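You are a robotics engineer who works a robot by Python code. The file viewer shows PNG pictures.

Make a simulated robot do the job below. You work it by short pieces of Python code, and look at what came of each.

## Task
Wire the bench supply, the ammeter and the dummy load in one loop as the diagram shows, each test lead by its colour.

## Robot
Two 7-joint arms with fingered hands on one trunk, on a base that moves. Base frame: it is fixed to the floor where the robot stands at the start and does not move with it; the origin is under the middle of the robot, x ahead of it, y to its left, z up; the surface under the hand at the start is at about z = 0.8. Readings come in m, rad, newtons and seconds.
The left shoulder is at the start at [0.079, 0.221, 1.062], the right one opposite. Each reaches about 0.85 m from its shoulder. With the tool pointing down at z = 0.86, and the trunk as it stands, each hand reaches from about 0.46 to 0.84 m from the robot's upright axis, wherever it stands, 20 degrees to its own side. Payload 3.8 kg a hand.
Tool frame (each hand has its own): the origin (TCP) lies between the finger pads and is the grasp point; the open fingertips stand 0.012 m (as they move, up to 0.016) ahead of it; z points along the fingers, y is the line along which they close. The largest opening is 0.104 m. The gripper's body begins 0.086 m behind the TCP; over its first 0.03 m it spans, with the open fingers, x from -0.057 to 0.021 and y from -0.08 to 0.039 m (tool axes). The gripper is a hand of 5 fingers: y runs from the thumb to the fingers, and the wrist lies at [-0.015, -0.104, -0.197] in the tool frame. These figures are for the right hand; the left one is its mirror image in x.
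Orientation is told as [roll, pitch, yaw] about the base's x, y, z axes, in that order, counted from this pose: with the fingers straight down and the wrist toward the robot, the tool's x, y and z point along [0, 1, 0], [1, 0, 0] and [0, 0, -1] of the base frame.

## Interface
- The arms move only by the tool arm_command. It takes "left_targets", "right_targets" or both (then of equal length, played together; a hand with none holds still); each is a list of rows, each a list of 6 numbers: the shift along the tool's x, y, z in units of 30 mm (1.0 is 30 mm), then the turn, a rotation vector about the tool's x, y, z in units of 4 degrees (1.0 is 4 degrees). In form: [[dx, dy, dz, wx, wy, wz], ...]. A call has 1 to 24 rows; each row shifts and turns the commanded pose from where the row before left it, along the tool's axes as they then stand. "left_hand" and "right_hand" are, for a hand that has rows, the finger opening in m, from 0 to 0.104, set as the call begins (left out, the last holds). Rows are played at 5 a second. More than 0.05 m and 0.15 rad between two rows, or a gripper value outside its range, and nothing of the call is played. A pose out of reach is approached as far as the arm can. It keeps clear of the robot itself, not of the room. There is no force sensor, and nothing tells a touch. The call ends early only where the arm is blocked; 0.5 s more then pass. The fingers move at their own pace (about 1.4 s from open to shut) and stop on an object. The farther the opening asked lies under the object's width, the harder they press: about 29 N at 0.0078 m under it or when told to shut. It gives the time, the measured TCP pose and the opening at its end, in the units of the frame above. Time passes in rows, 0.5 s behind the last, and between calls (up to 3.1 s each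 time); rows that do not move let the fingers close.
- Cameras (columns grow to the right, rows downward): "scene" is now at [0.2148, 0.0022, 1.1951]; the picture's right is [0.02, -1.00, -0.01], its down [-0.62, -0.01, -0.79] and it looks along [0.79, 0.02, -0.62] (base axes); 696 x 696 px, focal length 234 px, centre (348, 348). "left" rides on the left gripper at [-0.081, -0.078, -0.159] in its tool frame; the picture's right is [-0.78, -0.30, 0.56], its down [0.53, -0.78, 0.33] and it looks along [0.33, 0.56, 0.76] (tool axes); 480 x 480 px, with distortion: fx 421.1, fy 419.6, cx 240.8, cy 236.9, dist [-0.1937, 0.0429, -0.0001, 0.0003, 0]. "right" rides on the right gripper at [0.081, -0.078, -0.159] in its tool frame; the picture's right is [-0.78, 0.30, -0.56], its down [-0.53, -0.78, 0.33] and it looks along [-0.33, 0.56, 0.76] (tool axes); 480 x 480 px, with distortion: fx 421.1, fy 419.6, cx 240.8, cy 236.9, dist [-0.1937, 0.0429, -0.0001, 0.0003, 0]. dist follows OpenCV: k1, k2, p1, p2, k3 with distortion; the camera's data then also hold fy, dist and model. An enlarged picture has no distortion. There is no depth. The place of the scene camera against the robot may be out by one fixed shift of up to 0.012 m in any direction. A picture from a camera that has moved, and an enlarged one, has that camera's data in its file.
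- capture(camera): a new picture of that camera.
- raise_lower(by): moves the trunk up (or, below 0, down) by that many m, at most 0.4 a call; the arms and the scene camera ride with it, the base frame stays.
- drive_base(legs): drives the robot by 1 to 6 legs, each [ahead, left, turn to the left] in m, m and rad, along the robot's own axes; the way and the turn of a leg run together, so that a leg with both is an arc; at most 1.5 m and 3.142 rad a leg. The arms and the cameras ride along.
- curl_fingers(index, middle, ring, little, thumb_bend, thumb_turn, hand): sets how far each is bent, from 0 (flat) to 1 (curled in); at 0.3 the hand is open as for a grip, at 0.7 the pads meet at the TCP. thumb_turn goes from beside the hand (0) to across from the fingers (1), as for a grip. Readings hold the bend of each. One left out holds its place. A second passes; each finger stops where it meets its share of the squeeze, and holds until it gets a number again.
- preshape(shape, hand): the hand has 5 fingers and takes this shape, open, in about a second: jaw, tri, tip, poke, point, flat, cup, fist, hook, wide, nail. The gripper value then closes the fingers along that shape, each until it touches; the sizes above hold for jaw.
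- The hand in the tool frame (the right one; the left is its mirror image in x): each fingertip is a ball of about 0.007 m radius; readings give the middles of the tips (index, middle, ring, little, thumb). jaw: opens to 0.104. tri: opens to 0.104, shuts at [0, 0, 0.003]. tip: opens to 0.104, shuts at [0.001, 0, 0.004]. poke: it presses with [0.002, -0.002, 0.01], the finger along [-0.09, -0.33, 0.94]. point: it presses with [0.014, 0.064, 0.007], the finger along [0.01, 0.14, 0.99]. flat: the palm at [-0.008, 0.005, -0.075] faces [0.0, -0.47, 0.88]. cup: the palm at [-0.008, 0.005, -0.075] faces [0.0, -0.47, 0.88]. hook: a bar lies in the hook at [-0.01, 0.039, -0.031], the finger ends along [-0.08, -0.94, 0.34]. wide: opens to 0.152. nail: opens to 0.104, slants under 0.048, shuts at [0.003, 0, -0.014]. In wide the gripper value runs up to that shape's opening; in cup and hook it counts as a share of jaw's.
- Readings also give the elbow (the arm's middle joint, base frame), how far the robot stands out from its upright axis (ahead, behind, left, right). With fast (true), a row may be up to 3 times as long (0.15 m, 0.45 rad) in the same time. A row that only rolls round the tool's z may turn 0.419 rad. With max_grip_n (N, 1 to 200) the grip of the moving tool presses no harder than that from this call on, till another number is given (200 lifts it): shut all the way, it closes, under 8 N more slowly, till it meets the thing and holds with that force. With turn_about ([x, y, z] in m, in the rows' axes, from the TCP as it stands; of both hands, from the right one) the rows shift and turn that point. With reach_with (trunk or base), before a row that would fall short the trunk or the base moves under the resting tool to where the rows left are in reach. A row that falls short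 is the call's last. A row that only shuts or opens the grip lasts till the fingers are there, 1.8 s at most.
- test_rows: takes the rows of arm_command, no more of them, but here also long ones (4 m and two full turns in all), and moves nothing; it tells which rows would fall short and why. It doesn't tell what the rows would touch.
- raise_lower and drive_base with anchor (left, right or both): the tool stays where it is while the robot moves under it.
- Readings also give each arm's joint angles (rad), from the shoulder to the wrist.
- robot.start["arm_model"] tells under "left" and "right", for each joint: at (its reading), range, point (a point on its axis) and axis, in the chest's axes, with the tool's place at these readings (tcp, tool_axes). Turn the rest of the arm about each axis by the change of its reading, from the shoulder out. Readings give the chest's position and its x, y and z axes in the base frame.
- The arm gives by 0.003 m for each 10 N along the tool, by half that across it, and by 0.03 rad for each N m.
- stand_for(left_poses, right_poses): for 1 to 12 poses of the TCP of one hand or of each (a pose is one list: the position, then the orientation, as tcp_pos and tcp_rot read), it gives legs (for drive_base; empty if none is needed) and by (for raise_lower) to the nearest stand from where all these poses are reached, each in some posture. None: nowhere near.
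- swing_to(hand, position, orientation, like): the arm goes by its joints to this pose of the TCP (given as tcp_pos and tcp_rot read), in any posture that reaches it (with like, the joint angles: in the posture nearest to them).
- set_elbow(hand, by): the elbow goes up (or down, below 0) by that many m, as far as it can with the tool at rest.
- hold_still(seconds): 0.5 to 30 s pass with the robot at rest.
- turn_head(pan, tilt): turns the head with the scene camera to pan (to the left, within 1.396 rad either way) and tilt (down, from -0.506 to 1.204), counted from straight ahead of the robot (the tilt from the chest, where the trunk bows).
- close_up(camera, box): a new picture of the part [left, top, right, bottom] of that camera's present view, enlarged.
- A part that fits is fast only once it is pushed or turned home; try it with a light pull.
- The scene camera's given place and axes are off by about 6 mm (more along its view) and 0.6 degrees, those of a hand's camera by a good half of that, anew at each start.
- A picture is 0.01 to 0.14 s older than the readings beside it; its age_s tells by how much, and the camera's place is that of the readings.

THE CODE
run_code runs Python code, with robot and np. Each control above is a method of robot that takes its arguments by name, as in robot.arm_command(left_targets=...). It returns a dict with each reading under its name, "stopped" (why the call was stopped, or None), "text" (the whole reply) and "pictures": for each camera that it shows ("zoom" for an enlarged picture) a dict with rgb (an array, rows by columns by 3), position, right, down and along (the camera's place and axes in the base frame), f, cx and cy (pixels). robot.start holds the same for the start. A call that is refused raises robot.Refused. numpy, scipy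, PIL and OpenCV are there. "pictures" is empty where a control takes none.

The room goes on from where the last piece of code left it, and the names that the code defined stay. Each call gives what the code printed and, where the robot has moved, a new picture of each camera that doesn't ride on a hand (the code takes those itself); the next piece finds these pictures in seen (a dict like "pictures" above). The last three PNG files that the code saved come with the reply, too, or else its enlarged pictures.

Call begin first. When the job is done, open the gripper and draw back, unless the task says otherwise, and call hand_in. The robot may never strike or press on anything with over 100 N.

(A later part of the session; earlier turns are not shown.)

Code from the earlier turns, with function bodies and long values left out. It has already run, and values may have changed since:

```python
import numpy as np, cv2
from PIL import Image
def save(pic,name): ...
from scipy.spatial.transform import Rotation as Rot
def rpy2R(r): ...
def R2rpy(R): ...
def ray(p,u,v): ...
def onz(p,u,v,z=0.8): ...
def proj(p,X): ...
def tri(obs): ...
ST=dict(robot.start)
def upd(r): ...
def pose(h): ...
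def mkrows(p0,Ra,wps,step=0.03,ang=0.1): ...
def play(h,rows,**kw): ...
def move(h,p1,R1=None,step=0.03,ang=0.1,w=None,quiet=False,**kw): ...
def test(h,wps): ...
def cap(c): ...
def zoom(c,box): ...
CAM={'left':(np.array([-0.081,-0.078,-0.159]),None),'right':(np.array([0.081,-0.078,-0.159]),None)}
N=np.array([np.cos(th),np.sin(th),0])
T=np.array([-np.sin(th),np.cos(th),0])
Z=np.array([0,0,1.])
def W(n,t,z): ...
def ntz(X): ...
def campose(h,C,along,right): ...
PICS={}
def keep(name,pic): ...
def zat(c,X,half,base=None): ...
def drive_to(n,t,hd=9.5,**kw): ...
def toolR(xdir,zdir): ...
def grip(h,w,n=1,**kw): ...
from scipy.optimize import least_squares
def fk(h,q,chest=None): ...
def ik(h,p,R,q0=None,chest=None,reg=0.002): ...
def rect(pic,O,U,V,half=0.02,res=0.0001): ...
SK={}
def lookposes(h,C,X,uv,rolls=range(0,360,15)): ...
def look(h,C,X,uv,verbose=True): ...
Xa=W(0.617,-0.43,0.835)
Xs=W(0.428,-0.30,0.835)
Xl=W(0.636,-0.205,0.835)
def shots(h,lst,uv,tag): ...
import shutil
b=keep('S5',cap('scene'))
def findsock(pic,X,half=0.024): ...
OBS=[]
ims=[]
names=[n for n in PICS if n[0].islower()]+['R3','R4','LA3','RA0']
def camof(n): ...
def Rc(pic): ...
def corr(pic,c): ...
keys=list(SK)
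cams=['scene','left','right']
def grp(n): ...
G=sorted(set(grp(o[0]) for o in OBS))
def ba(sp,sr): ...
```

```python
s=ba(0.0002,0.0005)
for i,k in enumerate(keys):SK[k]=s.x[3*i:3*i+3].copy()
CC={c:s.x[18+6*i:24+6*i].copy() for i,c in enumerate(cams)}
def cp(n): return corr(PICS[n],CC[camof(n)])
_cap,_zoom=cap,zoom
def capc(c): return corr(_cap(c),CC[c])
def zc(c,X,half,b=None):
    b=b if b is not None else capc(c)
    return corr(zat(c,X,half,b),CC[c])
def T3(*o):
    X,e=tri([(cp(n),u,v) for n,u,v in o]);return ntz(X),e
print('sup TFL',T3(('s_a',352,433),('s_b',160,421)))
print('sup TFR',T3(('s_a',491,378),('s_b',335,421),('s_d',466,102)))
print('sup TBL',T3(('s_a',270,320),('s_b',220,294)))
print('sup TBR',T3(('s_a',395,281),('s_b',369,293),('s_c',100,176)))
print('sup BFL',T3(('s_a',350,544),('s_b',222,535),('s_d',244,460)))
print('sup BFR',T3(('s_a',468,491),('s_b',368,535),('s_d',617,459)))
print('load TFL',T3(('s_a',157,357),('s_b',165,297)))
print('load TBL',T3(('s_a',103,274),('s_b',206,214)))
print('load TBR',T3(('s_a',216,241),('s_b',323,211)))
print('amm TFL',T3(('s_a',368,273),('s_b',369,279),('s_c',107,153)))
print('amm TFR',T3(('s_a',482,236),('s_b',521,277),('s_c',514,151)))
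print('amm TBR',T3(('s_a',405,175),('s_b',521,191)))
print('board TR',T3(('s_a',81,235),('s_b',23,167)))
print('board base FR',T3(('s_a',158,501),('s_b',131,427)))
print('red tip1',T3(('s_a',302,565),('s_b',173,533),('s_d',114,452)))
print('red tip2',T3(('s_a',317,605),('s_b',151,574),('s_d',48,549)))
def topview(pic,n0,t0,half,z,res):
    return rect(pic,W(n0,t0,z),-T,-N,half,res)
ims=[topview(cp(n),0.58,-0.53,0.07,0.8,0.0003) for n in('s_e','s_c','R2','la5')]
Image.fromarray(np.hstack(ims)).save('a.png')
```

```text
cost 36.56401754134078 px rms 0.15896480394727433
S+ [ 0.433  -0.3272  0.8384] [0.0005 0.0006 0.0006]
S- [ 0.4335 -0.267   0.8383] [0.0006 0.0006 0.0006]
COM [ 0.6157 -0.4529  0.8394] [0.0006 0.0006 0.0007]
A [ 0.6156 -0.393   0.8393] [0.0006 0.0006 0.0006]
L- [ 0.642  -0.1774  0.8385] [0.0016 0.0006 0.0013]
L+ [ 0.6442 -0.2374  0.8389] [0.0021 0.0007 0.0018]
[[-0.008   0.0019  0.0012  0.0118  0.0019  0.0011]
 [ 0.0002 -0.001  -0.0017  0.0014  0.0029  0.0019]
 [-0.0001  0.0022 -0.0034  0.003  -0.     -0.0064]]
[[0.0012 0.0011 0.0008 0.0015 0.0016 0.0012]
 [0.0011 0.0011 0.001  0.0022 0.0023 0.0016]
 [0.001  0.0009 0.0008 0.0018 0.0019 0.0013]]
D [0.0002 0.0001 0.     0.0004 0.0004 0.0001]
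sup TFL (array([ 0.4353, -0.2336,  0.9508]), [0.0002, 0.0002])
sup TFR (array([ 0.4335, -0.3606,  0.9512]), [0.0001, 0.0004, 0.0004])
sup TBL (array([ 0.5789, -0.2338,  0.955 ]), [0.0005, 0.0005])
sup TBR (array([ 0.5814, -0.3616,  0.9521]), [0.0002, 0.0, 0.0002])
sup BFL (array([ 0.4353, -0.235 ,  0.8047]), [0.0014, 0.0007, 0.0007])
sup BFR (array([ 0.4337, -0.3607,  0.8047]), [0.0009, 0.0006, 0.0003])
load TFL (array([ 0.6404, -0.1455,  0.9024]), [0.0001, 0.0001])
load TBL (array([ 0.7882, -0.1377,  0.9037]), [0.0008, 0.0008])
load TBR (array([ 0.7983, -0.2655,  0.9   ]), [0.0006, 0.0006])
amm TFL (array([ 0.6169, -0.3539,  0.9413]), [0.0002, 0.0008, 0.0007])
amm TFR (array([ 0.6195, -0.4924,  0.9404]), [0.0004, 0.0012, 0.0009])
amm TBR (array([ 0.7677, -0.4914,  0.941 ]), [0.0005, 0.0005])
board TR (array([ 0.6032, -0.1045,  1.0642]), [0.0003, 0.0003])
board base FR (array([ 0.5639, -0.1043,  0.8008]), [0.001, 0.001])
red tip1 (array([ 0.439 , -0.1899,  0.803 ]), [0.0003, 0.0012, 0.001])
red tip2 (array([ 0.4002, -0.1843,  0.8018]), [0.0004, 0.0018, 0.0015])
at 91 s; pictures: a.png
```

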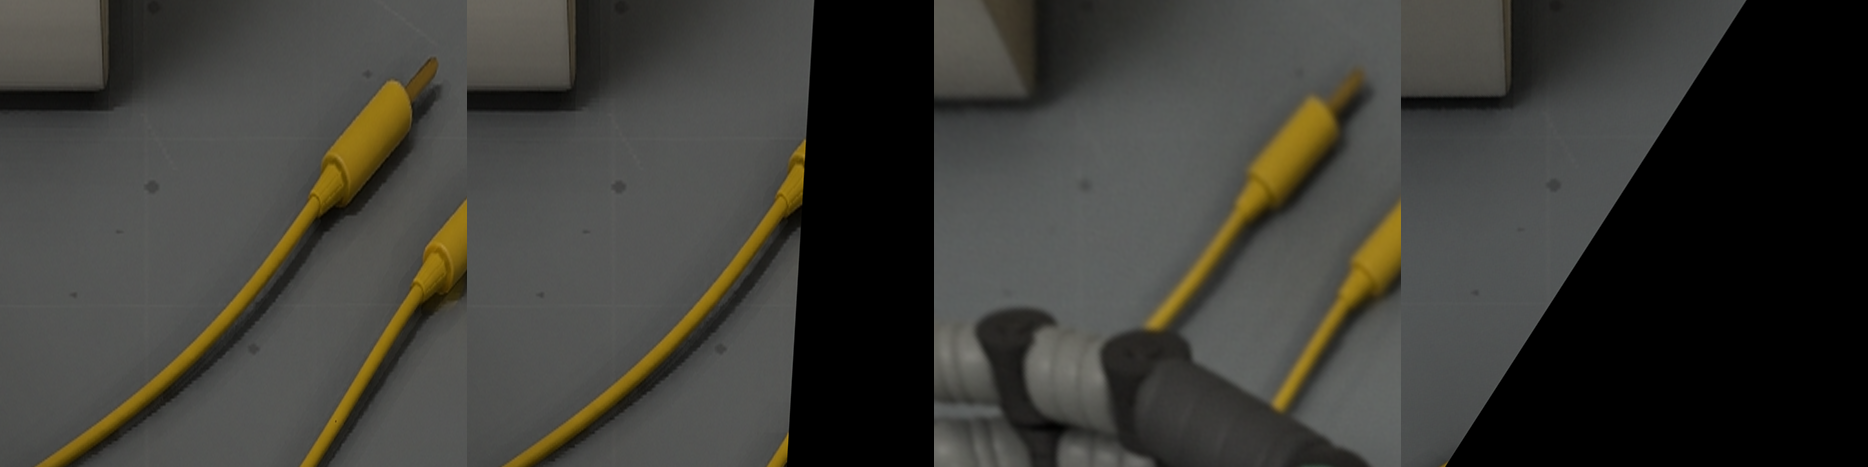

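```python
def toolgrid(pic,h,ax,off=0.0,res=0.0004):
    p,R=pose(h)
    U=R[:,ax];V=R[:,2]
    O=p-0.09*V+off*R[:,1-ax]
    im=rect(pic,O,U,V,0.14,res).copy();k=im.shape[0]//2
    im=np.clip(im.astype(float)*1.6,0,255).astype(np.uint8)
    for i in range(-14,15,2):
        c=int(k+i*0.01/res);col=(255,255,0) if i==0 else (90,140,255)
        cv2.line(im,(c,0),(c,im.shape[0]),col,1);cv2.putText(im,str(i),(c+2,12),0,0.4,(255,255,255),1)
    for j in range(-22,6,2):
        c=int(k+(j*0.01+0.09)/res);col=(255,255,0) if j==0 else (90,140,255)
        cv2.line(im,(0,c),(im.shape[1],c),col,1);cv2.putText(im,str(j),(2,c-2),0,0.4,(255,255,255),1)
    return im
grip('left',0.016)
upd(robot.turn_head(pan=0,tilt=-0.1))
cpos=capc('scene')['position'];print(ntz(cpos))
P=W(0.50,ntz(cpos)[1],1.13)
Ra=toolR(T,-Z);Rb=toolR(-N,-Z)
print(test('left',[(W(0.40,-0.3,1.13),Ra),(P,Ra),(P,Rb)]))
```

```text
[ 0.0216 -0.3941  1.2543]
left hand would fall short: row 4, 5, 6 (row 4: the arm is stretched; short by 0.001 m and 0.244 rad; no clear posture reaches the last pose from here; it does with the base 0.141 m ahead and -0.141 to the left; with reach_with the robot looks for a place from which the rows are in reach)
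left fingertips at the last pose, as now bent (base frame): [[0.565, -0.289, 1.126], [0.547, -0.291, 1.126], [0.536, -0.317, 1.185], [0.525, -0.319, 1.192], [0.562, -0.321, 1.127]]
at 93 s; pictures: scene
```

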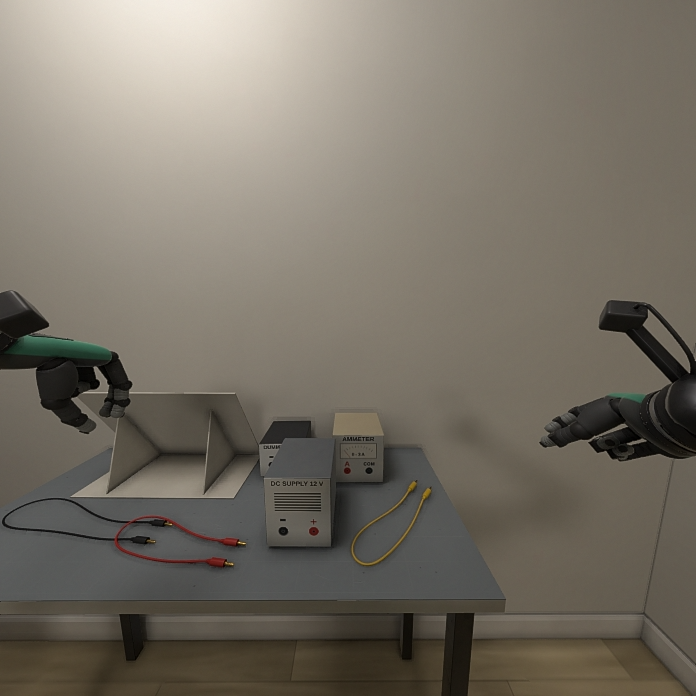

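```python
P=W(0.37,-0.36,1.10)
print(test('left',[(P,Ra),(P,Rb)]))
move('left',P,Ra)
z=zc('scene',P+Z*0.09,110);a=toolgrid(z,'left',0)
move('left',P,Rb)
z=zc('scene',P+Z*0.09,110);b=toolgrid(z,'left',1)
Image.fromarray(np.hstack([a,b])).save('a.png')
print(ST['left_joint angles'],ST['left_fingertips'])
```

```text
every row is in reach
left fingertips at the last pose, as now bent (base frame): [[0.432, -0.277, 1.096], [0.414, -0.279, 1.096], [0.402, -0.305, 1.155], [0.391, -0.307, 1.162], [0.428, -0.309, 1.097]]
left at [ 0.4242 -0.2932  1.1001] err [-0.0001  0.0008  0.0001] rot err deg [0.26 0.16 0.35] w 0.0159
left at [ 0.4255 -0.2948  1.1   ] err [ 0.0012 -0.0008  0.    ] rot err deg [-0.27 -0.1  -0.21] w 0.0159
[2.567, -0.241, -2.386, 0.717, 2.204, -2.018, 2.084] [[-0.0085, 0.0145, 0.0044], [0.0097, 0.0158, 0.0041], [0.0253, -0.0073, -0.0551], [0.0357, -0.008, -0.0627], [0.0001, -0.0159, 0.0025]]
at 100 s; pictures: scene, a.png
```

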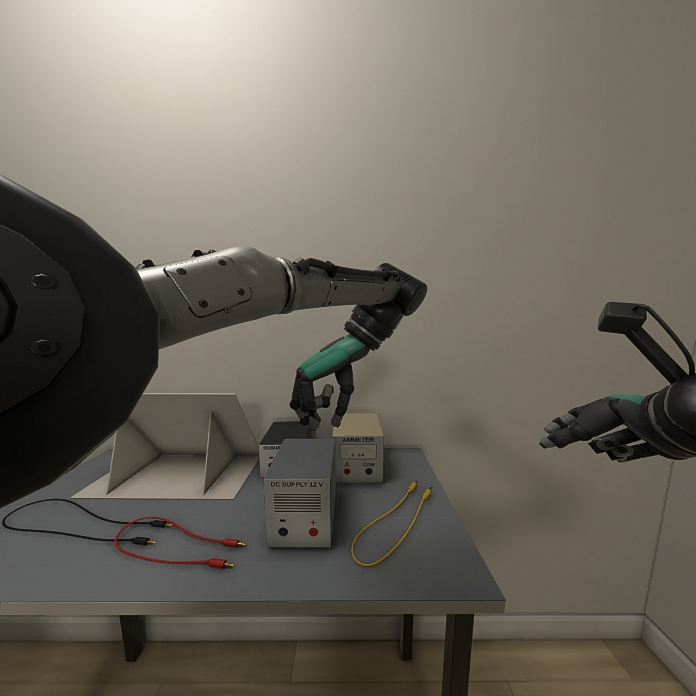

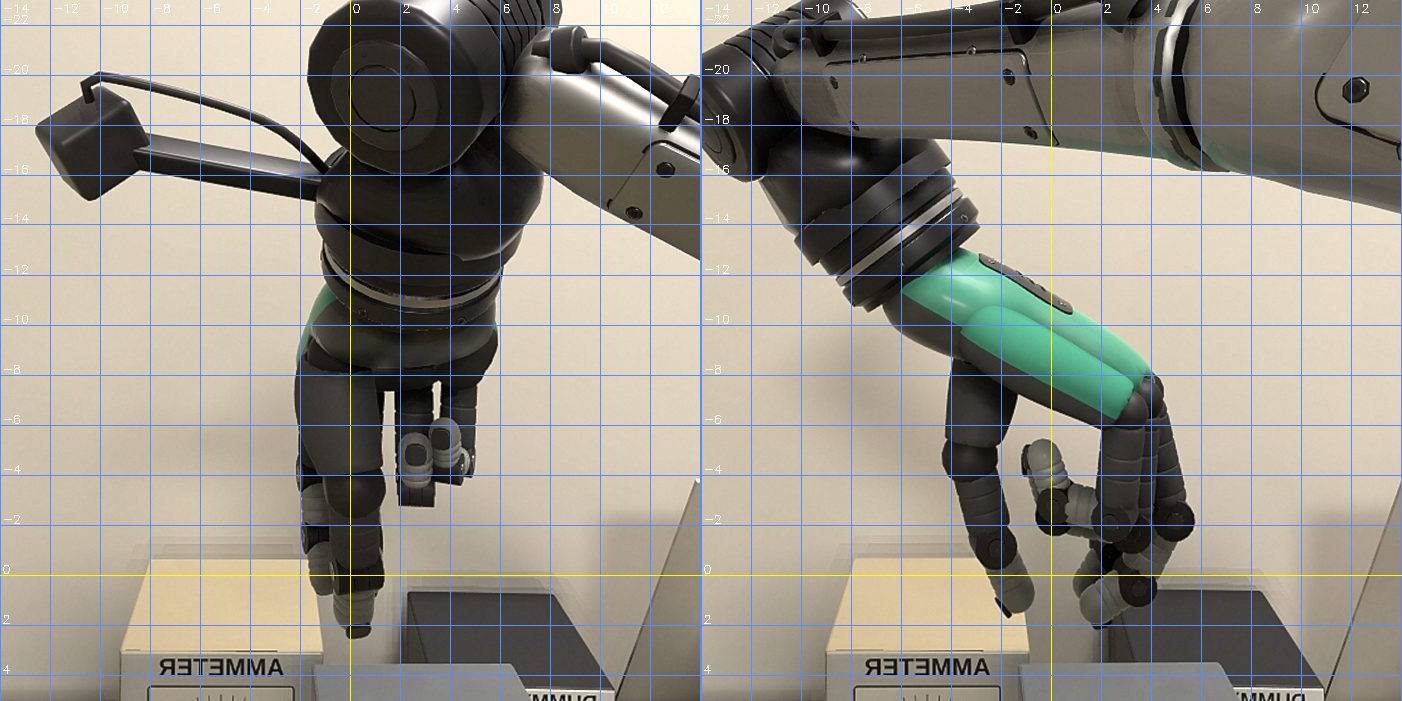

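```python
def handsph(h,w=0.014):
    e=(w-0.014)/2
    S=[(0,-0.014-e,0.003,.0075,'thumb'),(0,-0.022-e*.8,-0.012,.009,'thumb'),(0,-0.027-e*.6,-0.03,.010,'thumb'),(0,-0.031-e*.4,-0.045,.012,'thumb'),(-0.005,-0.03,-0.07,.017,'thumb')]
    for x0,x1,nm in((-0.0085,-0.014,'index'),(0.009,0.008,'middle')):
        S+=[(x0,0.014+e,0.004,.0072,nm),(x0*.7+x1*.3,0.031+e*.9,-0.002,.008,nm),(x0*.4+x1*.6,0.045+e*.6,-0.023,.009,nm),(x1,0.04+e*.3,-0.045,.009,nm),(x1,0.035,-0.068,.011,nm)]
    S+=[(0.026,0.028,-0.025,.009,'ring'),(0.025,0.014,-0.028,.008,'ring'),(0.025,0,-0.033,.008,'ring'),(0.025,-0.007,-0.055,.008,'ring'),(0.027,0.03,-0.05,.009,'ring'),(0.028,0.032,-0.072,.011,'ring'),
        (0.043,0.02,-0.035,.009,'little'),(0.038,0,-0.04,.008,'little'),(0.036,-0.008,-0.062,.008,'little'),(0.045,0.024,-0.056,.009,'little'),(0.046,0.027,-0.078,.011,'little')]
    for x in(-0.006,0.017,0.04):
        for y,z in((0.018,-0.08),(-0.005,-0.092),(-0.03,-0.103)):S.append((x,y,z,.017,'palm'))
    S+=[(0.014,-0.06,-0.135,.04,'flange'),(0.014,-0.08,-0.165,.042,'flange'),(-0.085,-0.084,-0.167,.028,'cam'),(-0.055,-0.078,-0.158,.011,'bracket')]
    P=np.array([s[:3] for s in S]);r=np.array([s[3] for s in S]);nm=[s[4] for s in S]
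    if h=='right':P[:,0]*=-1
    return P,r,nm
def armsph(h,q,chest=None,w=0.014):
    p,R,pts=fk(h,q,chest);P,r,nm=handsph(h,w);P=list(P@R.T+p);r=list(r);nm=list(nm)
    wr,el,sh=pts[5],pts[3],pts[1]
    a=np.cross(wr-pts[6],wr-pts[4]);a/=np.linalg.norm(a)+1e-9
    for s in(-0.03,0,0.03):P.append(wr+a*s);r.append(.042);nm.append('wrist')
    for s in np.linspace(0.1,1,9):P.append(wr+(pts[4]-wr)*s);r.append(.038);nm.append('forearm')
    P.append(el);r.append(.065);nm.append('elbow')
    for s in(0.3,0.6):P.append(el+(sh-el)*s);r.append(.05);nm.append('upper')
    return np.array(P),np.array(r),nm
BOX={'table':([0.338,-0.655,0.76],[0.79,0.44,0.8]),'supply':([0.4333,-0.361,0.8],[0.582,-0.2335,0.952]),'load':([0.642,-0.27,0.8],[0.792,-0.145,0.903]),'amm':([0.6157,-0.492,0.8],[0.768,-0.354,0.941]),'wall':([0.80,-2,0],[1,2,3])}
def boxd(Q,lo,hi):
    d=np.maximum(np.array(lo)-Q,Q-np.array(hi));return np.linalg.norm(np.maximum(d,0),axis=1)+np.minimum(d.max(1),0)
NT=np.stack([N,T,Z],1)
def clear(P,r,nm):
    Q=P@NT;out={}
    for k,(lo,hi) in BOX.items():
        d=boxd(Q,lo,hi)-r;i=d.argmin();out[k]=(round(float(d[i]),4),nm[i])
    a=np.array([0.74,0,0.80]);u=np.array([0.603,0,1.064])-a;Lb=np.linalg.norm(u);u/=Lb;v=np.cross([0,1,0],u)
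    Q2=np.c_[(Q-a)@u,Q[:,1],(Q-a)@v];d=np.minimum(boxd(Q2,[0,-0.105,-0.003],[Lb,0.315,0.003]),boxd(Q,[0.58,-0.04,0.8],[0.74,0.25,0.98]))-r;i=d.argmin();out['board']=(round(float(d[i]),4),nm[i])
    return out
def plugR(h,axis,phi,alpha):
    # tool orientation holding a plug whose pin points along axis; phi>0 leans hand to the left; alpha leans it back
    a=np.array(axis,float);a/=np.linalg.norm(a);lf=np.cross(Z,a);lf/=np.linalg.norm(lf);up=np.cross(a,lf)
    f,al=np.radians(phi),np.radians(alpha)
    z0=-(up*np.cos(f)+lf*np.sin(f));z=z0*np.cos(al)+a*np.sin(al);x=a*np.cos(al)-z0*np.sin(al)
    return toolR(x if h=='right' else -x,z)
for h,k,phis in[('left','S+',[0,20]),('left','A',[-35,-45,-55]),('right','A',[-20,-30,-40]),('left','COM',[0,15]),('left','L+',[25,35,45]),('left','L-',[0,15,25])]:
    for phi in phis:
        R=plugR(h,N,phi,10);res=[]
        for back in(0.042,0.0185):
            p=SK[k]-N*back-R[:,2]*0.004;P,r,nm=handsph(h,0.016);P=np.vstack([P,[0.014*(1 if h=='left' else -1),-0.104,-0.197]]);c=clear(P@R.T+p,np.r_[r,0.06],nm+['wrist'])
            res.append({a:b for a,b in c.items() if b[0]<0.025})
        print(h,k,phi,res)
```

```text
left S+ 0 [{}, {'supply': (0.0019, 'index')}]
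left S+ 20 [{'table': (0.0236, 'middle')}, {'table': (0.0236, 'middle'), 'supply': (0.0019, 'index')}]
left A -35 [{'table': (0.024, 'thumb'), 'supply': (0.0, 'middle')}, {'table': (0.024, 'thumb'), 'supply': (0.0003, 'middle'), 'amm': (0.0017, 'index')}]
left A -45 [{'table': (0.0219, 'thumb'), 'supply': (0.0045, 'middle')}, {'table': (0.0219, 'thumb'), 'supply': (0.0057, 'middle'), 'amm': (0.0017, 'index')}]
left A -55 [{'table': (0.0063, 'wrist'), 'supply': (0.0093, 'middle')}, {'table': (0.0063, 'wrist'), 'supply': (0.0101, 'middle'), 'amm': (0.0017, 'index')}]
right A -20 [{'table': (0.0246, 'middle'), 'supply': (0.0004, 'flange')}, {'table': (0.0246, 'middle'), 'supply': (0.0004, 'flange'), 'amm': (0.0017, 'index')}]
right A -30 [{'table': (0.0192, 'middle'), 'supply': (0.0111, 'thumb')}, {'table': (0.0192, 'middle'), 'supply': (0.0146, 'thumb'), 'amm': (0.0017, 'index')}]
right A -40 [{'table': (0.0142, 'middle'), 'supply': (0.0136, 'thumb')}, {'table': (0.0142, 'middle'), 'supply': (0.0183, 'thumb'), 'amm': (0.0017, 'index')}]
left COM 0 [{}, {'amm': (0.0016, 'index')}]
left COM 15 [{}, {'amm': (0.0016, 'index')}]
left L+ 25 [{'table': (0.0214, 'middle'), 'supply': (-0.0065, 'palm'), 'load': (0.0229, 'index')}, {'table': (0.0214, 'middle'), 'supply': (-0.0065, 'palm'), 'load': (-0.0006, 'index')}]
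left L+ 35 [{'table': (0.0162, 'middle'), 'supply': (-0.0004, 'flange'), 'load': (0.0229, 'index')}, {'table': (0.0162, 'middle'), 'supply': (0.0, 'flange'), 'load': (-0.0006, 'index')}]
left L+ 45 [{'table': (0.0115, 'middle'), 'supply': (0.0021, 'thumb'), 'load': (0.0229, 'index'), 'board': (0.0232, 'wrist')}, {'table': (0.0115, 'middle'), 'supply': (0.0141, 'little'), 'load': (-0.0006, 'index'), 'board': (0.0126, 'wrist')}]
left L- 0 [{'supply': (-0.019, 'flange')}, {'supply': (-0.0187, 'flange'), 'load': (0.0015, 'index')}]
left L- 15 [{'supply': (0.0059, 'flange')}, {'supply': (0.006, 'flange'), 'load': (0.0015, 'index')}]
left L- 25 [{'table': (0.021, 'middle')}, {'table': (0.021, 'middle'), 'load': (0.0015, 'index')}]
at 100 s; pictures: none, as the robot has not moved
```

```python
def chk(h,wps,w=0.016,thr=0.02,n=6):
    p0,Ra=pose(h);q=np.array(ST[h+'_joint angles']);worst={}
    for p1,R1 in wps:
        rv=Rot.from_matrix(Ra.T@R1).as_rotvec()
        for s in np.linspace(0,1,n+1)[1:]:
            q,e=ik(h,p0+(p1-p0)*s,Ra@Rot.from_rotvec(rv*s).as_matrix(),q)
            if e>0.002:worst['ik']=(round(-e,4),'')
            for k,v in clear(*armsph(h,q,w=w)).items():
                if v[0]<thr and(k not in worst or v[0]<worst[k][0]):worst[k]=v
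        p0,Ra=p1,R1
    print('chk',worst,'q',q.round(2))
    return worst
upd(robot.turn_head(pan=0.3,tilt=0.5))
Rp=plugR('left',-T,0,10);Pp=W(0.44,-0.155,0.87)
chk('left',[(W(0.40,-0.16,1.02),Rp),(Pp,Rp)])
move('left',W(0.40,-0.16,1.02),Rp)
move('left',Pp,Rp,w=0.028)
upd(robot.hold_still(seconds=0.5))
X=W(0.44,-0.165,0.807)
a=zc('left',X,60);b=zc('scene',X,58)
Image.fromarray(np.hstack([cv2.resize(a['rgb'],(696,696)),b['rgb']])).save('a.png')
```

```text
chk {} q [ 2.45  0.86 -2.46  1.65  1.63 -0.58  0.82]
left at [ 0.4222 -0.0914  1.0209] err [0.0013 0.0004 0.0009] rot err deg [-0.02 -0.35  0.41] w 0.0159
left at [ 0.4593 -0.0806  0.8708] err [-0.0002 -0.0003  0.0008] rot err deg [-0.11  0.16 -0.05] w 0.0263
at 107 s; pictures: scene, a.png
```

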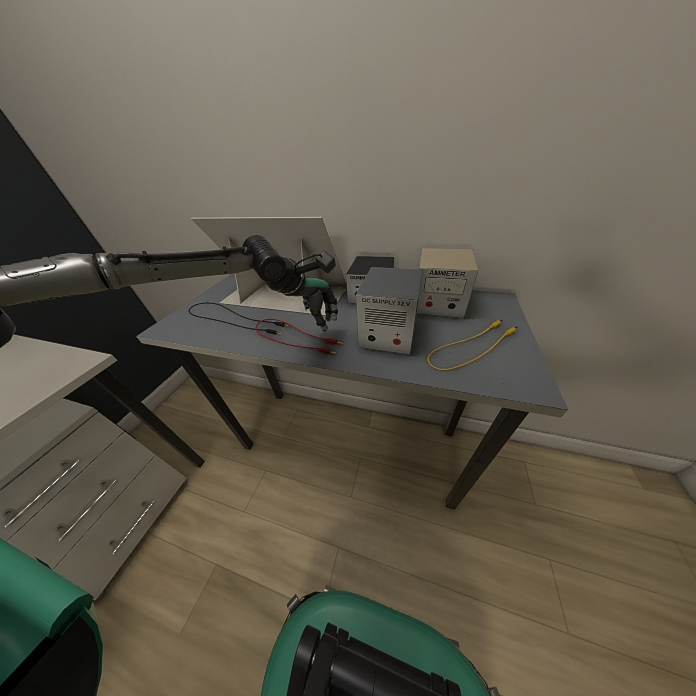

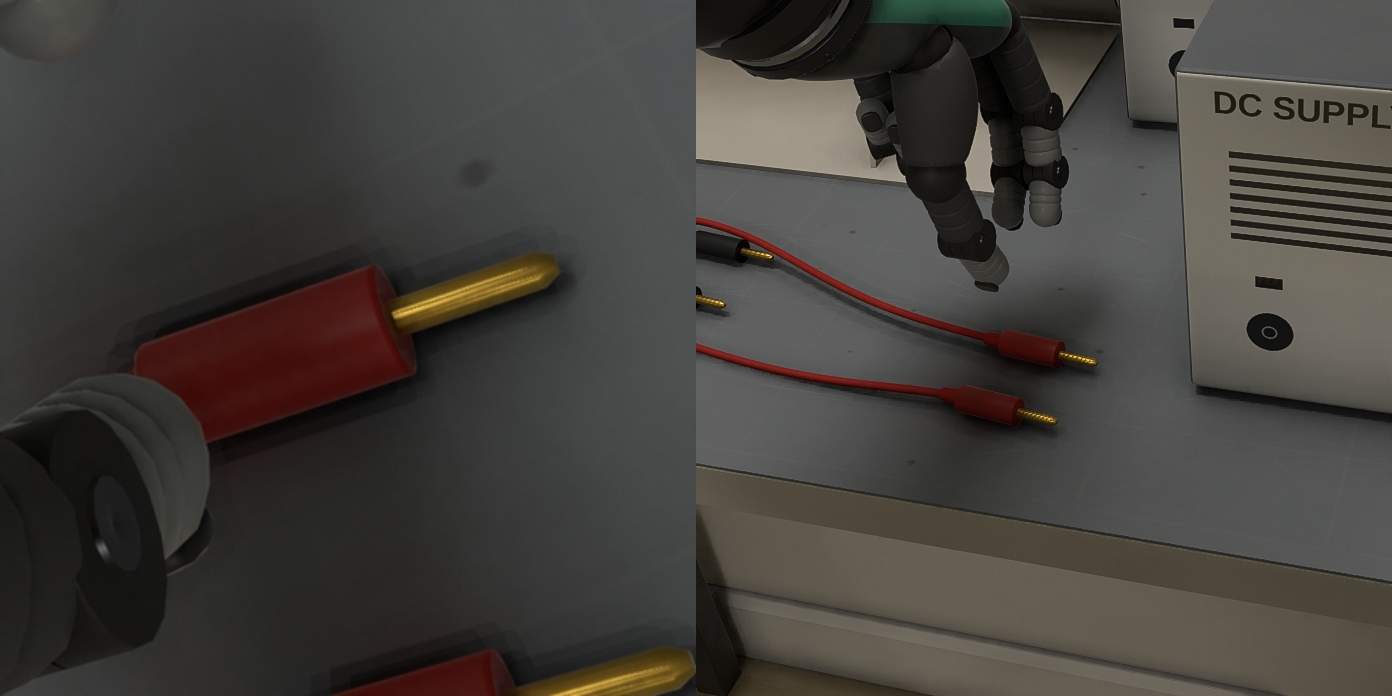

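```python
k=480/696
tip,e1=tri([(a,560*k,267*k),(b,1098-696,363)]);F,e2=tri([(a,395*k,318*k),(b,1060-696,355)])
print(ntz(tip),e1,ntz(F),e2,np.linalg.norm(tip-F))
PL=dict(Lp=0.018,rp=0.002,Lb=0.028,rb=0.0062)
def sil(pic,F,ax,s,r,side):
    C=F+ax*s;v=C-pic['position'];v-=ax*(v@ax);d=np.linalg.norm(v);v/=d;n=np.cross(ax,v)
    return C+r*(side*n*np.sqrt(1-(r/d)**2)-v*r/d)
def drawplug(pic,F,ax,size=696,gain=1.3):
    im=cv2.resize(pic['rgb'],(size,size),interpolation=cv2.INTER_CUBIC);im=np.clip(im*gain,0,255).astype(np.uint8);k=size/pic['rgb'].shape[0]
    def ln(pts,c=(0,255,0)):
        uv=(proj(pic,np.array(pts))*k-0.5);cv2.polylines(im,[np.round(uv*16).astype(np.int32)],False,c,1,cv2.LINE_AA,4)
    for sd in(1,-1):
        ln([sil(pic,F,ax,0,PL['rp'],sd),sil(pic,F,ax,PL['Lp']-0.003,PL['rp'],sd),sil(pic,F,ax,PL['Lp'],0.0007,sd),F+ax*PL['Lp']])
        ln([sil(pic,F,ax,0,PL['rb'],sd),sil(pic,F,ax,-PL['Lb'],PL['rb'],sd)])
    u=np.cross(ax,[0.1,0.2,1]);u/=np.linalg.norm(u);v=np.cross(ax,u);an=np.linspace(0,2*np.pi,40)
    for s in(0,-PL['Lb']):ln([F+ax*s+PL['rb']*(np.cos(t)*u+np.sin(t)*v) for t in an],(0,200,255))
    return im
ax=(tip-F)/np.linalg.norm(tip-F);print(ntz(ax))
ax[2]=0;ax/=np.linalg.norm(ax)
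b2=dict(b);u,v=proj(b,F).astype(int)
def crop(pic,X,half):
    u,v=proj(pic,X).astype(int);Wd=pic['rgb'].shape[0];u=int(np.clip(u,half,Wd-half));v=int(np.clip(v,half,Wd-half))
    q=dict(pic);q['rgb']=pic['rgb'][v-half:v+half,u-half:u+half];q['cx']=pic['cx']-(u-half);q['cy']=pic['cy']-(v-half);return q
Image.fromarray(np.hstack([drawplug(a,F,ax),drawplug(crop(b,F-ax*0.008,80),F,ax)])).save('a.png')
```

```text
[ 0.4376 -0.1898  0.8038] [0.001, 0.001] [ 0.4404 -0.1714  0.8032] [0.0008, 0.0008] 0.0185330396258453
[-0.1468 -0.9885  0.035 ]
at 107 s; pictures: a.png
```

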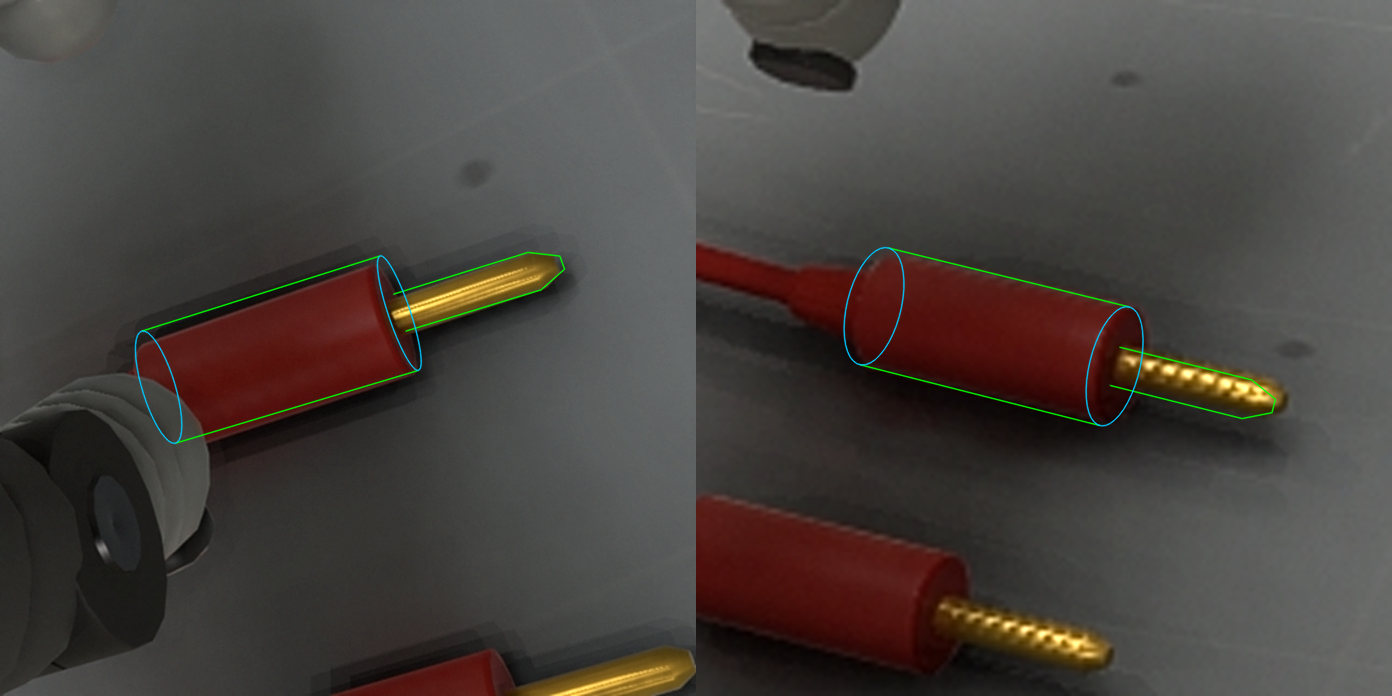

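```python
def kz(name,c,X,half):
    b=_cap(c);bc=corr(b,CC[c]);u,v=proj(bc,X);Wd=b['rgb'].shape[0];u=np.clip(u,half,Wd-half);v=np.clip(v,half,Wd-half)
    return keep(name,zoom(c,[u-half,v-half,u+half,v+half]))
kz('lb0','left',W(0.46,-0.2,0.8),110);kz('s_g','scene',W(0.45,-0.24,0.83),58)
keep('LB0',_cap('left'))
from scipy import ndimage as ndi
def specks(pic,z=0.8):
    res=0.0004;half=0.26;O=W(0.55,-0.36,z)
    im=rect(pic,O,-T,-N,half,res).astype(np.float32);g=im.mean(2);k=g.shape[0]//2
    s=cv2.GaussianBlur(g,(0,0),2.0);bg=cv2.medianBlur(g.astype(np.uint8),31).astype(np.float32);bg=cv2.GaussianBlur(bg,(0,0),3)
    d=(bg-s)/(bg+5);mx=ndi.maximum_filter(d,25);out=[]
    for y,x in zip(*np.where((d==mx)&(d>0.06)&(d<0.4))):
        if min(x,y)<20 or max(x,y)>g.shape[0]-21:continue
        w=d[y-15:y+16,x-15:x+16];yy,xx=np.mgrid[-15:16,-15:16];rr_=np.hypot(xx,yy)
        if np.abs(w[(rr_>10)&(rr_<15)]).max()>0.45*d[y,x] or g[y-15:y+16,x-15:x+16].min()<15:continue
        ww=np.clip(w-0.4*d[y,x],0,None)*(rr_<9);cx=x+(ww*xx).sum()/ww.sum();cy=y+(ww*yy).sum()/ww.sum()
        out.append(O-T*(cx-k)*res-N*(cy-k)*res)
    return out
SP=[]
for n in PICS:
    if n[0].islower() and n not in('s_a','s_b'):
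        for X in specks(cp(n)):SP.append((n,X))
cl=[]
for n,X in SP:
    for c in cl:
        if np.linalg.norm(c[0][1]-X)<0.004 and n not in[a for a,_ in c]:c.append((n,X));break
    else:cl.append([(n,X)])
cl=[c for c in cl if len(set(grp(n) for n,_ in c))>=3]
for c in cl:
    X,e=tri([(cp(n),*proj(cp(n),X)) for n,X in c]);print(ntz(X),[n for n,_ in c],max(e))
```

```text
[ 0.6477 -0.5063  0.7998] ['s_c', 's_e', 'r0', 'r1', 'r2', 'la4', 'la5', 's_f'] 0.0009
[ 0.594  -0.5058  0.7996] ['s_c', 's_e', 'r0', 'r1', 'r2', 'la4', 'la5', 's_f'] 0.0009
[ 0.5869 -0.4419  0.7995] ['s_c', 's_e', 'r0', 'r1', 'r2', 'la4', 'la5', 's_f'] 0.0008
[ 0.5618 -0.4822  0.7993] ['s_c', 's_e', 'r0', 'la4', 'la5', 's_f'] 0.0008
[ 0.493  -0.1541  0.7994] ['s_d', 'r3', 'ra0', 's_g'] 0.0011
[ 0.4533 -0.1848  0.798 ] ['s_d', 'r3', 'r4', 'la3', 'lb0'] 0.0015
[ 0.6151 -0.1206  0.7987] ['ra0', 'ra1', 'la0', 'la1'] 0.0004
[ 0.6057 -0.1612  0.7969] ['ra0', 'ra1', 'la0', 'la1', 's_g'] 0.0004
[ 0.5808 -0.1697  0.7969] ['ra0', 'ra1', 'la0', 'la1', 's_g'] 0.0004
at 107 s; pictures: 152_zoom.png, 154_zoom.png
```

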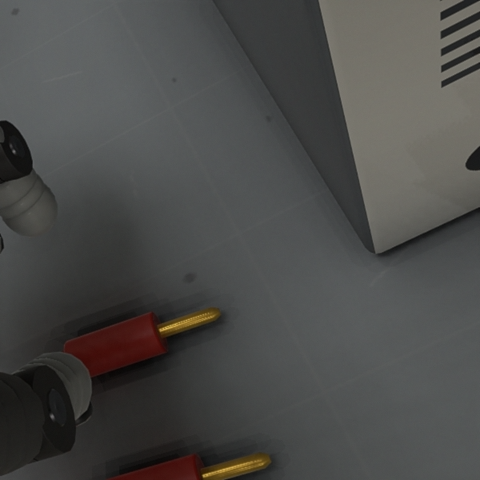

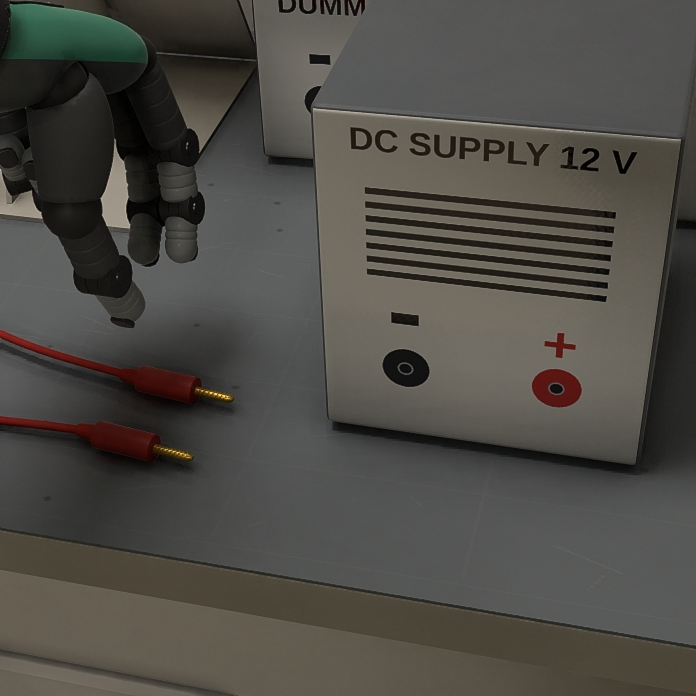

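```python
for n,k in[('s_g','S+'),('s_g','S-')]:
    uv,sc,rad,rms,im=findsock(cp(n),SK[k]);print(sc,rms);OBS.append((n,k,uv))
SPO=[(n,j,proj(cp(n),X)) for j,c in enumerate(cl) for n,X in c]
SP0=np.array([np.mean([X for _,X in c],0)[:2] for c in cl])
def grp(n): return {'s_d':'s_c','s_e':'s_c'}.get(n,n.lower())
def shift(pic,sv):
    q=dict(pic);h=pic['st']['robot x, y, heading'][2];q['position']=pic['position']+Rot.from_euler('z',h).apply(sv);return q
def ba2(sp=0.0002,sr=0.0005,ss=0.005):
    G=sorted(set(grp(o[0]) for o in OBS+SPO));nS=len(SP0)
    def un(x): return np.c_[x[:12].reshape(6,2),np.full(6,x[12])],np.c_[x[14:14+2*nS].reshape(-1,2),np.full(nS,x[13])],x[14+2*nS:32+2*nS].reshape(3,6),x[32+2*nS:35+2*nS],x[35+2*nS:].reshape(-1,6)
    def f(x):
        P,Q,C,sv,D=un(x);r=[];pc={}
        for n in set(o[0] for o in OBS+SPO):
            q=corr(PICS[n],C[cams.index(camof(n))]+D[G.index(grp(n))])
            pc[n]=shift(q,sv) if camof(n)=='scene' else q
        for n,k,uv in OBS:r+=list((proj(pc[n],P[keys.index(k)])-uv)/0.3)
        for n,j,uv in SPO:r+=list((proj(pc[n],Q[j])-uv)/0.6)
        r+=list(C[0]/np.r_[[0.006]*3,[0.01]*3])+list(C[1]/np.r_[[0.003]*3,[0.005]*3])+list(C[2]/np.r_[[0.003]*3,[0.005]*3])+list(sv/ss)
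        r+=list((D/np.r_[[sp]*3,[sr]*3]).ravel())
        return np.array(r)
    x0=np.r_[np.array([SK[k][:2] for k in keys]).ravel(),0.839,0.8,SP0.ravel(),np.zeros(21+6*len(G))]
    s=least_squares(f,x0,x_scale=0.001,loss='soft_l1',f_scale=2)
    P,Q,C,sv,D=un(s.x);sd=np.sqrt(np.diag(np.linalg.inv(s.jac.T@s.jac)))
    print('cost',s.cost,'table',s.x[13],sd[13]);print(P@NT);print(C,sv);print(un(sd)[2],un(sd)[3]);print('D',D.std(0))
    big=np.argsort(-np.abs(D/np.r_[[sp]*3,[sr]*3]).max(1))[:4];print([(G[i],D[i]) for i in big])
    return P,Q,C,sv,D
res0=ba2(ss=1e-5);res1=ba2()
```

```text
0.9740033 4.559024132176723e-05
0.9671231 4.891119081860922e-05
cost 54.30694259567512 table 0.798941905733869 0.0004904251821380655
[[ 0.4333 -0.328   0.8388]
 [ 0.4337 -0.268   0.8388]
 [ 0.6168 -0.4532  0.8388]
 [ 0.6165 -0.3932  0.8388]
 [ 0.6418 -0.1777  0.8388]
 [ 0.6444 -0.2377  0.8388]]
[[-0.0061 -0.0002  0.0021  0.0096 -0.0005 -0.0001]
 [ 0.0016 -0.0032 -0.0013 -0.0024  0.0007  0.0029]
 [-0.0009  0.0005 -0.0033  0.0003  0.0017 -0.0073]] [-0.  0.  0.]
[[0.0008 0.0008 0.0006 0.001  0.001  0.0008]
 [0.0008 0.0007 0.0007 0.0013 0.0015 0.001 ]
 [0.0007 0.0007 0.0006 0.0012 0.0012 0.001 ]] [0. 0. 0.]
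D [0.0002 0.0002 0.0001 0.0005 0.0005 0.0001]
[('r4', array([-0.0006, -0.0004,  0.    ,  0.0008, -0.0007,  0.0002])), ('r3', array([ 0.0005,  0.0001, -0.0001, -0.0001,  0.0008, -0.0001])), ('r0', array([-0.0004, -0.0001, -0.0001,  0.0002, -0.001 ,  0.0001])), ('r2', array([ 0.0004, -0.    , -0.    ,  0.    ,  0.0008,  0.    ]))]
cost 44.27900669704539 table 0.7990375906324036 0.0005049090817018835
[[ 0.432  -0.3268  0.8389]
 [ 0.4324 -0.2667  0.8389]
 [ 0.6157 -0.4521  0.8389]
 [ 0.6155 -0.3921  0.8389]
 [ 0.6407 -0.1767  0.8389]
 [ 0.6432 -0.2367  0.8389]]
[[-0.0031 -0.0001  0.004   0.0104 -0.0001  0.0005]
 [ 0.0007 -0.0016 -0.0021 -0.0015  0.0012  0.0029]
 [-0.0005  0.0024 -0.0039  0.0014  0.0013 -0.0068]] [-0.0031  0.0044  0.0013]
[[0.0014 0.0015 0.0011 0.001  0.001  0.0008]
 [0.0008 0.0008 0.0008 0.0013 0.0015 0.001 ]
 [0.0008 0.0008 0.0007 0.0012 0.0012 0.001 ]] [0.0012 0.0015 0.0016]
D [0.0002 0.0002 0.0001 0.0004 0.0004 0.0001]
[('r4', array([-0.0006, -0.0003,  0.    ,  0.0006, -0.0006,  0.0001])), ('r3', array([ 0.0005,  0.0002, -0.    , -0.0004,  0.0009, -0.0001])), ('r2', array([ 0.0003, -0.    ,  0.    ,  0.    ,  0.0007,  0.    ])), ('la5', array([-0.    ,  0.0003, -0.    , -0.0008,  0.    ,  0.0002]))]
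at 107 s; pictures: none, as the robot has not moved
```

```python
P,Q,C,SV,D=res1
for i,k in enumerate(keys):SK[k]=P[i].copy()
CC={c:C[i].copy() for i,c in enumerate(cams)};ZT=0.799
def fix(pic,c):
    pic=dict(pic)
    if 'st' not in pic:pic['st']=dict(ST)
    q=corr(pic,CC[c]);q['cam']=c
    return shift(q,SV) if c=='scene' else q
def cp(n): return fix(PICS[n],camof(n))
def capc(c): return fix(_cap(c),c)
def zc(c,X,half,b=None):
    b=b if b is not None else capc(c)
    return fix(zat(c,X,half,b),c)
PL.update(Lp=0.018,rb=0.006)
X=W(0.44,-0.168,0.805)
a=zc('left',X,60);b=zc('scene',X,58)
k=480/696
for nm,pa,pb in[('tip',(560*k,267*k),(1098-696,363)),('F',(395*k,318*k),(1060-696,355))]:
    print(nm,proj(a,onz(a,*pa,ZT+.006)))
tip=onz(cp('lb0'),221,314,ZT+.006);F=onz(cp('lb0'),159.5,332.5,ZT+.006);print(ntz(tip),ntz(F),np.linalg.norm(tip-F))
def fitplug(pics,F,ax,flat=False,iters=(0.002,0.0012,0.0007,0.0005),rear=0.02,verbose=True):
    F=np.array(F,float);ax=np.array(ax,float)/np.linalg.norm(ax)
    samp=[(s,PL['rp'],sd) for s in np.linspace(0.003,0.0135,8) for sd in(1,-1)]+[(s,PL['rb'],sd) for s in np.linspace(-rear,-0.002,12) for sd in(1,-1)]+[(PL['Lp'],0,0)]*4
    def pt(pic,F,ax,s,r,sd): return F+ax*s if sd==0 else sil(pic,F,ax,s,r,sd)
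    for rng in iters:
        E=[]
        for pic in pics:
            im=cv2.GaussianBlur(pic['rgb'].astype(np.float32),(0,0),0.8);im=np.sqrt(im+4)
            ch=np.dstack([im[...,0]-im[...,2],im[...,0]-im[...,1],im.mean(2)*pic.get('lw',0.5)])
            sc=pic['f']/np.linalg.norm(F-pic['position'])
            for s,r,sd in samp:
                u=proj(pic,pt(pic,F,ax,s,r,sd));n=u-proj(pic,F+ax*(s-0.001 if sd==0 else s))
                if sd!=0:
                    t=proj(pic,F+ax*(s+0.001))-proj(pic,F+ax*s);t/=np.linalg.norm(t);n-=t*(n@t)
                n/=np.linalg.norm(n)
                o=np.arange(-rng*sc,rng*sc,0.25);L=(u[None]+o[:,None]*n-0.5).astype(np.float32)
                if L.min()<1 or L.max()>im.shape[0]-2:continue
                pr=np.stack([ndi.map_coordinates(ch[...,c],[L[:,1],L[:,0]],order=1) for c in range(3)],1)
                g=np.linalg.norm(ndi.gaussian_filter1d(pr,3,axis=0,order=1,mode='nearest'),axis=1);i=g.argmax()
                if 1<i<len(o)-2:E.append((pic,s,r,sd,u+o[i]*n,n,sc,min(1,g[i]*sc/250)))
        u1=np.cross(ax,Z);u1/=np.linalg.norm(u1);u2=np.cross(u1,ax)
        def un(x):
            a_=ax+x[3]*u1+x[4]*u2;return F+x[:3],a_/np.linalg.norm(a_)
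        def f(x):
            F_,a_=un(x);r_=[w*((proj(p,pt(p,F_,a_,s,r+(x[5] if r>0.003 else x[6]),sd))-e)@n)/sc/0.0001 for p,s,r,sd,e,n,sc,w in E]
            r_+=list(x[:3]/0.003)+list(x[3:5]/0.1)+list(x[5:]/0.0001)
            if flat:r_+=[(F_[2]-ZT-0.006)/0.00002,a_[2]/0.0005]
            return np.array(r_)
        s=least_squares(f,np.zeros(7),loss='cauchy',x_scale=[.001]*3+[.05]*2+[.001]*2);F,ax=un(s.x)
    if verbose:print('fit F',ntz(F),'tip',ntz(F+ax*PL['Lp']),'ax',ntz(ax),'n',len(E),'med res mm',np.median(np.abs(s.fun[:len(E)]))*0.1,'dr',s.x[5:])
    return F,ax
F,ax=fitplug([a],F,tip-F,flat=True)
F2,ax2=fitplug([b],F,tip-F,flat=True)
Image.fromarray(np.hstack([drawplug(a,F,ax),drawplug(crop(b,F-ax*0.008,80),F,ax)])).save('a.png')
```

```text
tip [385.9668 184.0702]
F [272.1739 219.236 ]
[ 0.4363 -0.1888  0.805 ] [ 0.4391 -0.1707  0.805 ] 0.018289546409197072
fit F [ 0.4392 -0.1709  0.805 ] tip [ 0.437  -0.1888  0.805 ] ax [-0.1228 -0.9924 -0.    ] n 44 med res mm 0.018555186239173196 dr [ 0.     -0.0001]
fit F [ 0.4395 -0.1712  0.805 ] tip [ 0.4373 -0.1891  0.805 ] ax [-0.1196 -0.9928  0.    ] n 44 med res mm 0.0019810148980325495 dr [-0.0001 -0.0001]
at 107 s; pictures: a.png
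```

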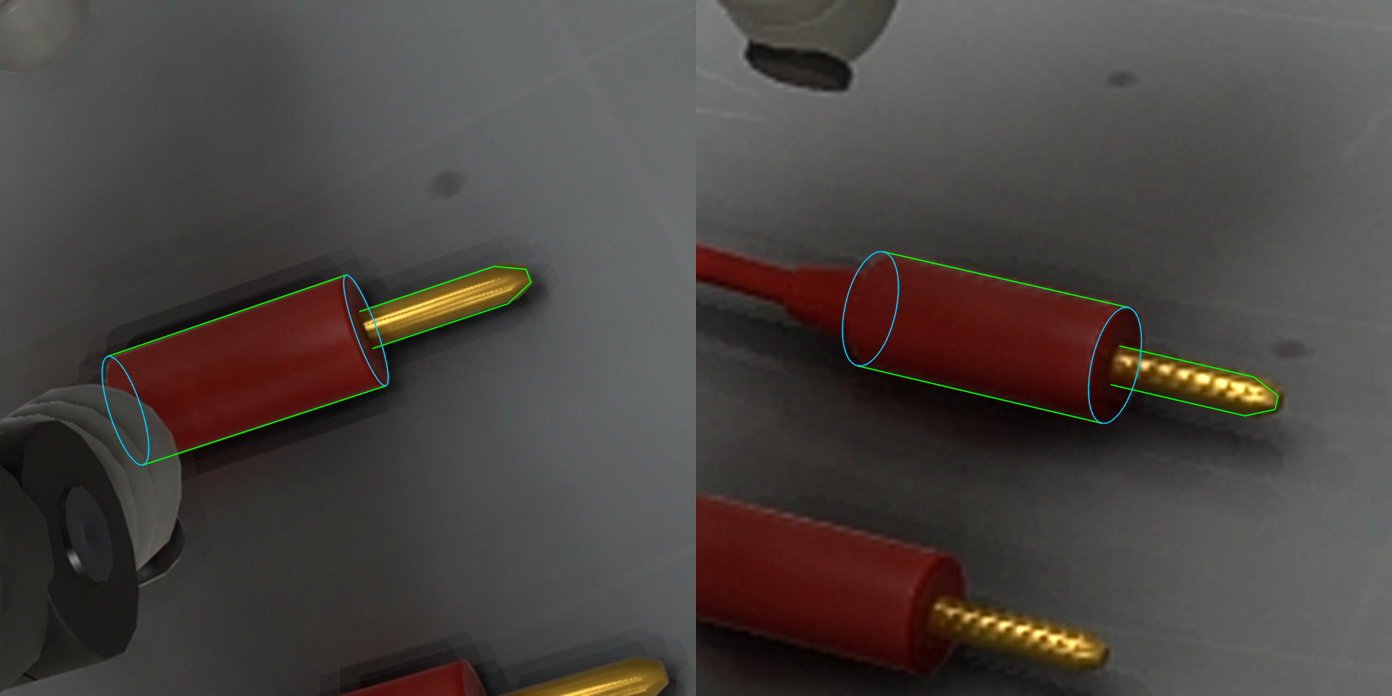

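```python
def cpose(h,pic=None):
    pic=_cap(h) if pic is None else pic
    R=Rot.from_matrix(Rc(pic)@CAM[h][1].T).as_matrix();return pic['position']-R@CAM[h][0],R
def fine(h,p1,R1,step=0.01,ang=0.06,quiet=False,settle=0,**kw):
    p0,Ra=cpose(h)
    r=play(h,mkrows(p0,Ra,[(p1,R1)],step,ang)+[[0.]*6]*settle,**kw)
    p,R=cpose(h)
    if not quiet:print(h,'ntz',ntz(p),'err mm',(ntz(p-p1)*1000).round(2),'rot',np.degrees(ntz(Rot.from_matrix(R@R1.T).as_rotvec())).round(2),'w',ST[h+'_width'])
    return r
def pickpose(h,F,ax,alpha=8,back=0.0172,dz=0.0,phi=0):
    R=plugR(h,ax,phi,alpha);C=F-ax*back;C[2]=ZT+0.0075+0.009*np.sin(np.radians(alpha))+dz
    return C-R[:,2]*0.0035,R
Pg,Rg=pickpose('left',F,ax)
fine('left',Pg+Z*0.02,Rg,step=0.015,left_hand=0.026)
fine('left',Pg+Z*0.003,Rg,step=0.006,settle=1)
def views(X,h='left',F=None,ax=None,name='a.png',hh=70,extra=None):
    a=zc(h,X,hh);b=zc('scene',X,58);L=[a,crop(b,X,110)]
    if extra:L.append(zc(extra,X,45))
    Image.fromarray(np.hstack([drawplug(p,F,ax) if F is not None else np.clip(cv2.resize(p['rgb'],(696,696),interpolation=cv2.INTER_CUBIC)*1.4,0,255).astype(np.uint8) for p in L])).save(name);return L
L=views(F-ax*0.012)
print(ST['left_fingertips'])
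```

```text
left ntz [ 0.4409 -0.1534  0.8314] err mm [-0.48 -0.08  0.2 ] rot [-0.02  0.03 -0.09] w 0.0251
left ntz [ 0.4411 -0.1546  0.8138] err mm [-0.24 -1.24 -0.45] rot [-0.13  0.14  0.03] w 0.0251
[[-0.0093, 0.0194, 0.0038], [0.009, 0.0196, 0.0032], [0.0253, -0.0073, -0.0551], [0.0357, -0.008, -0.0627], [0.0006, -0.0211, 0.0031]]
at 109 s; pictures: scene, a.png
```

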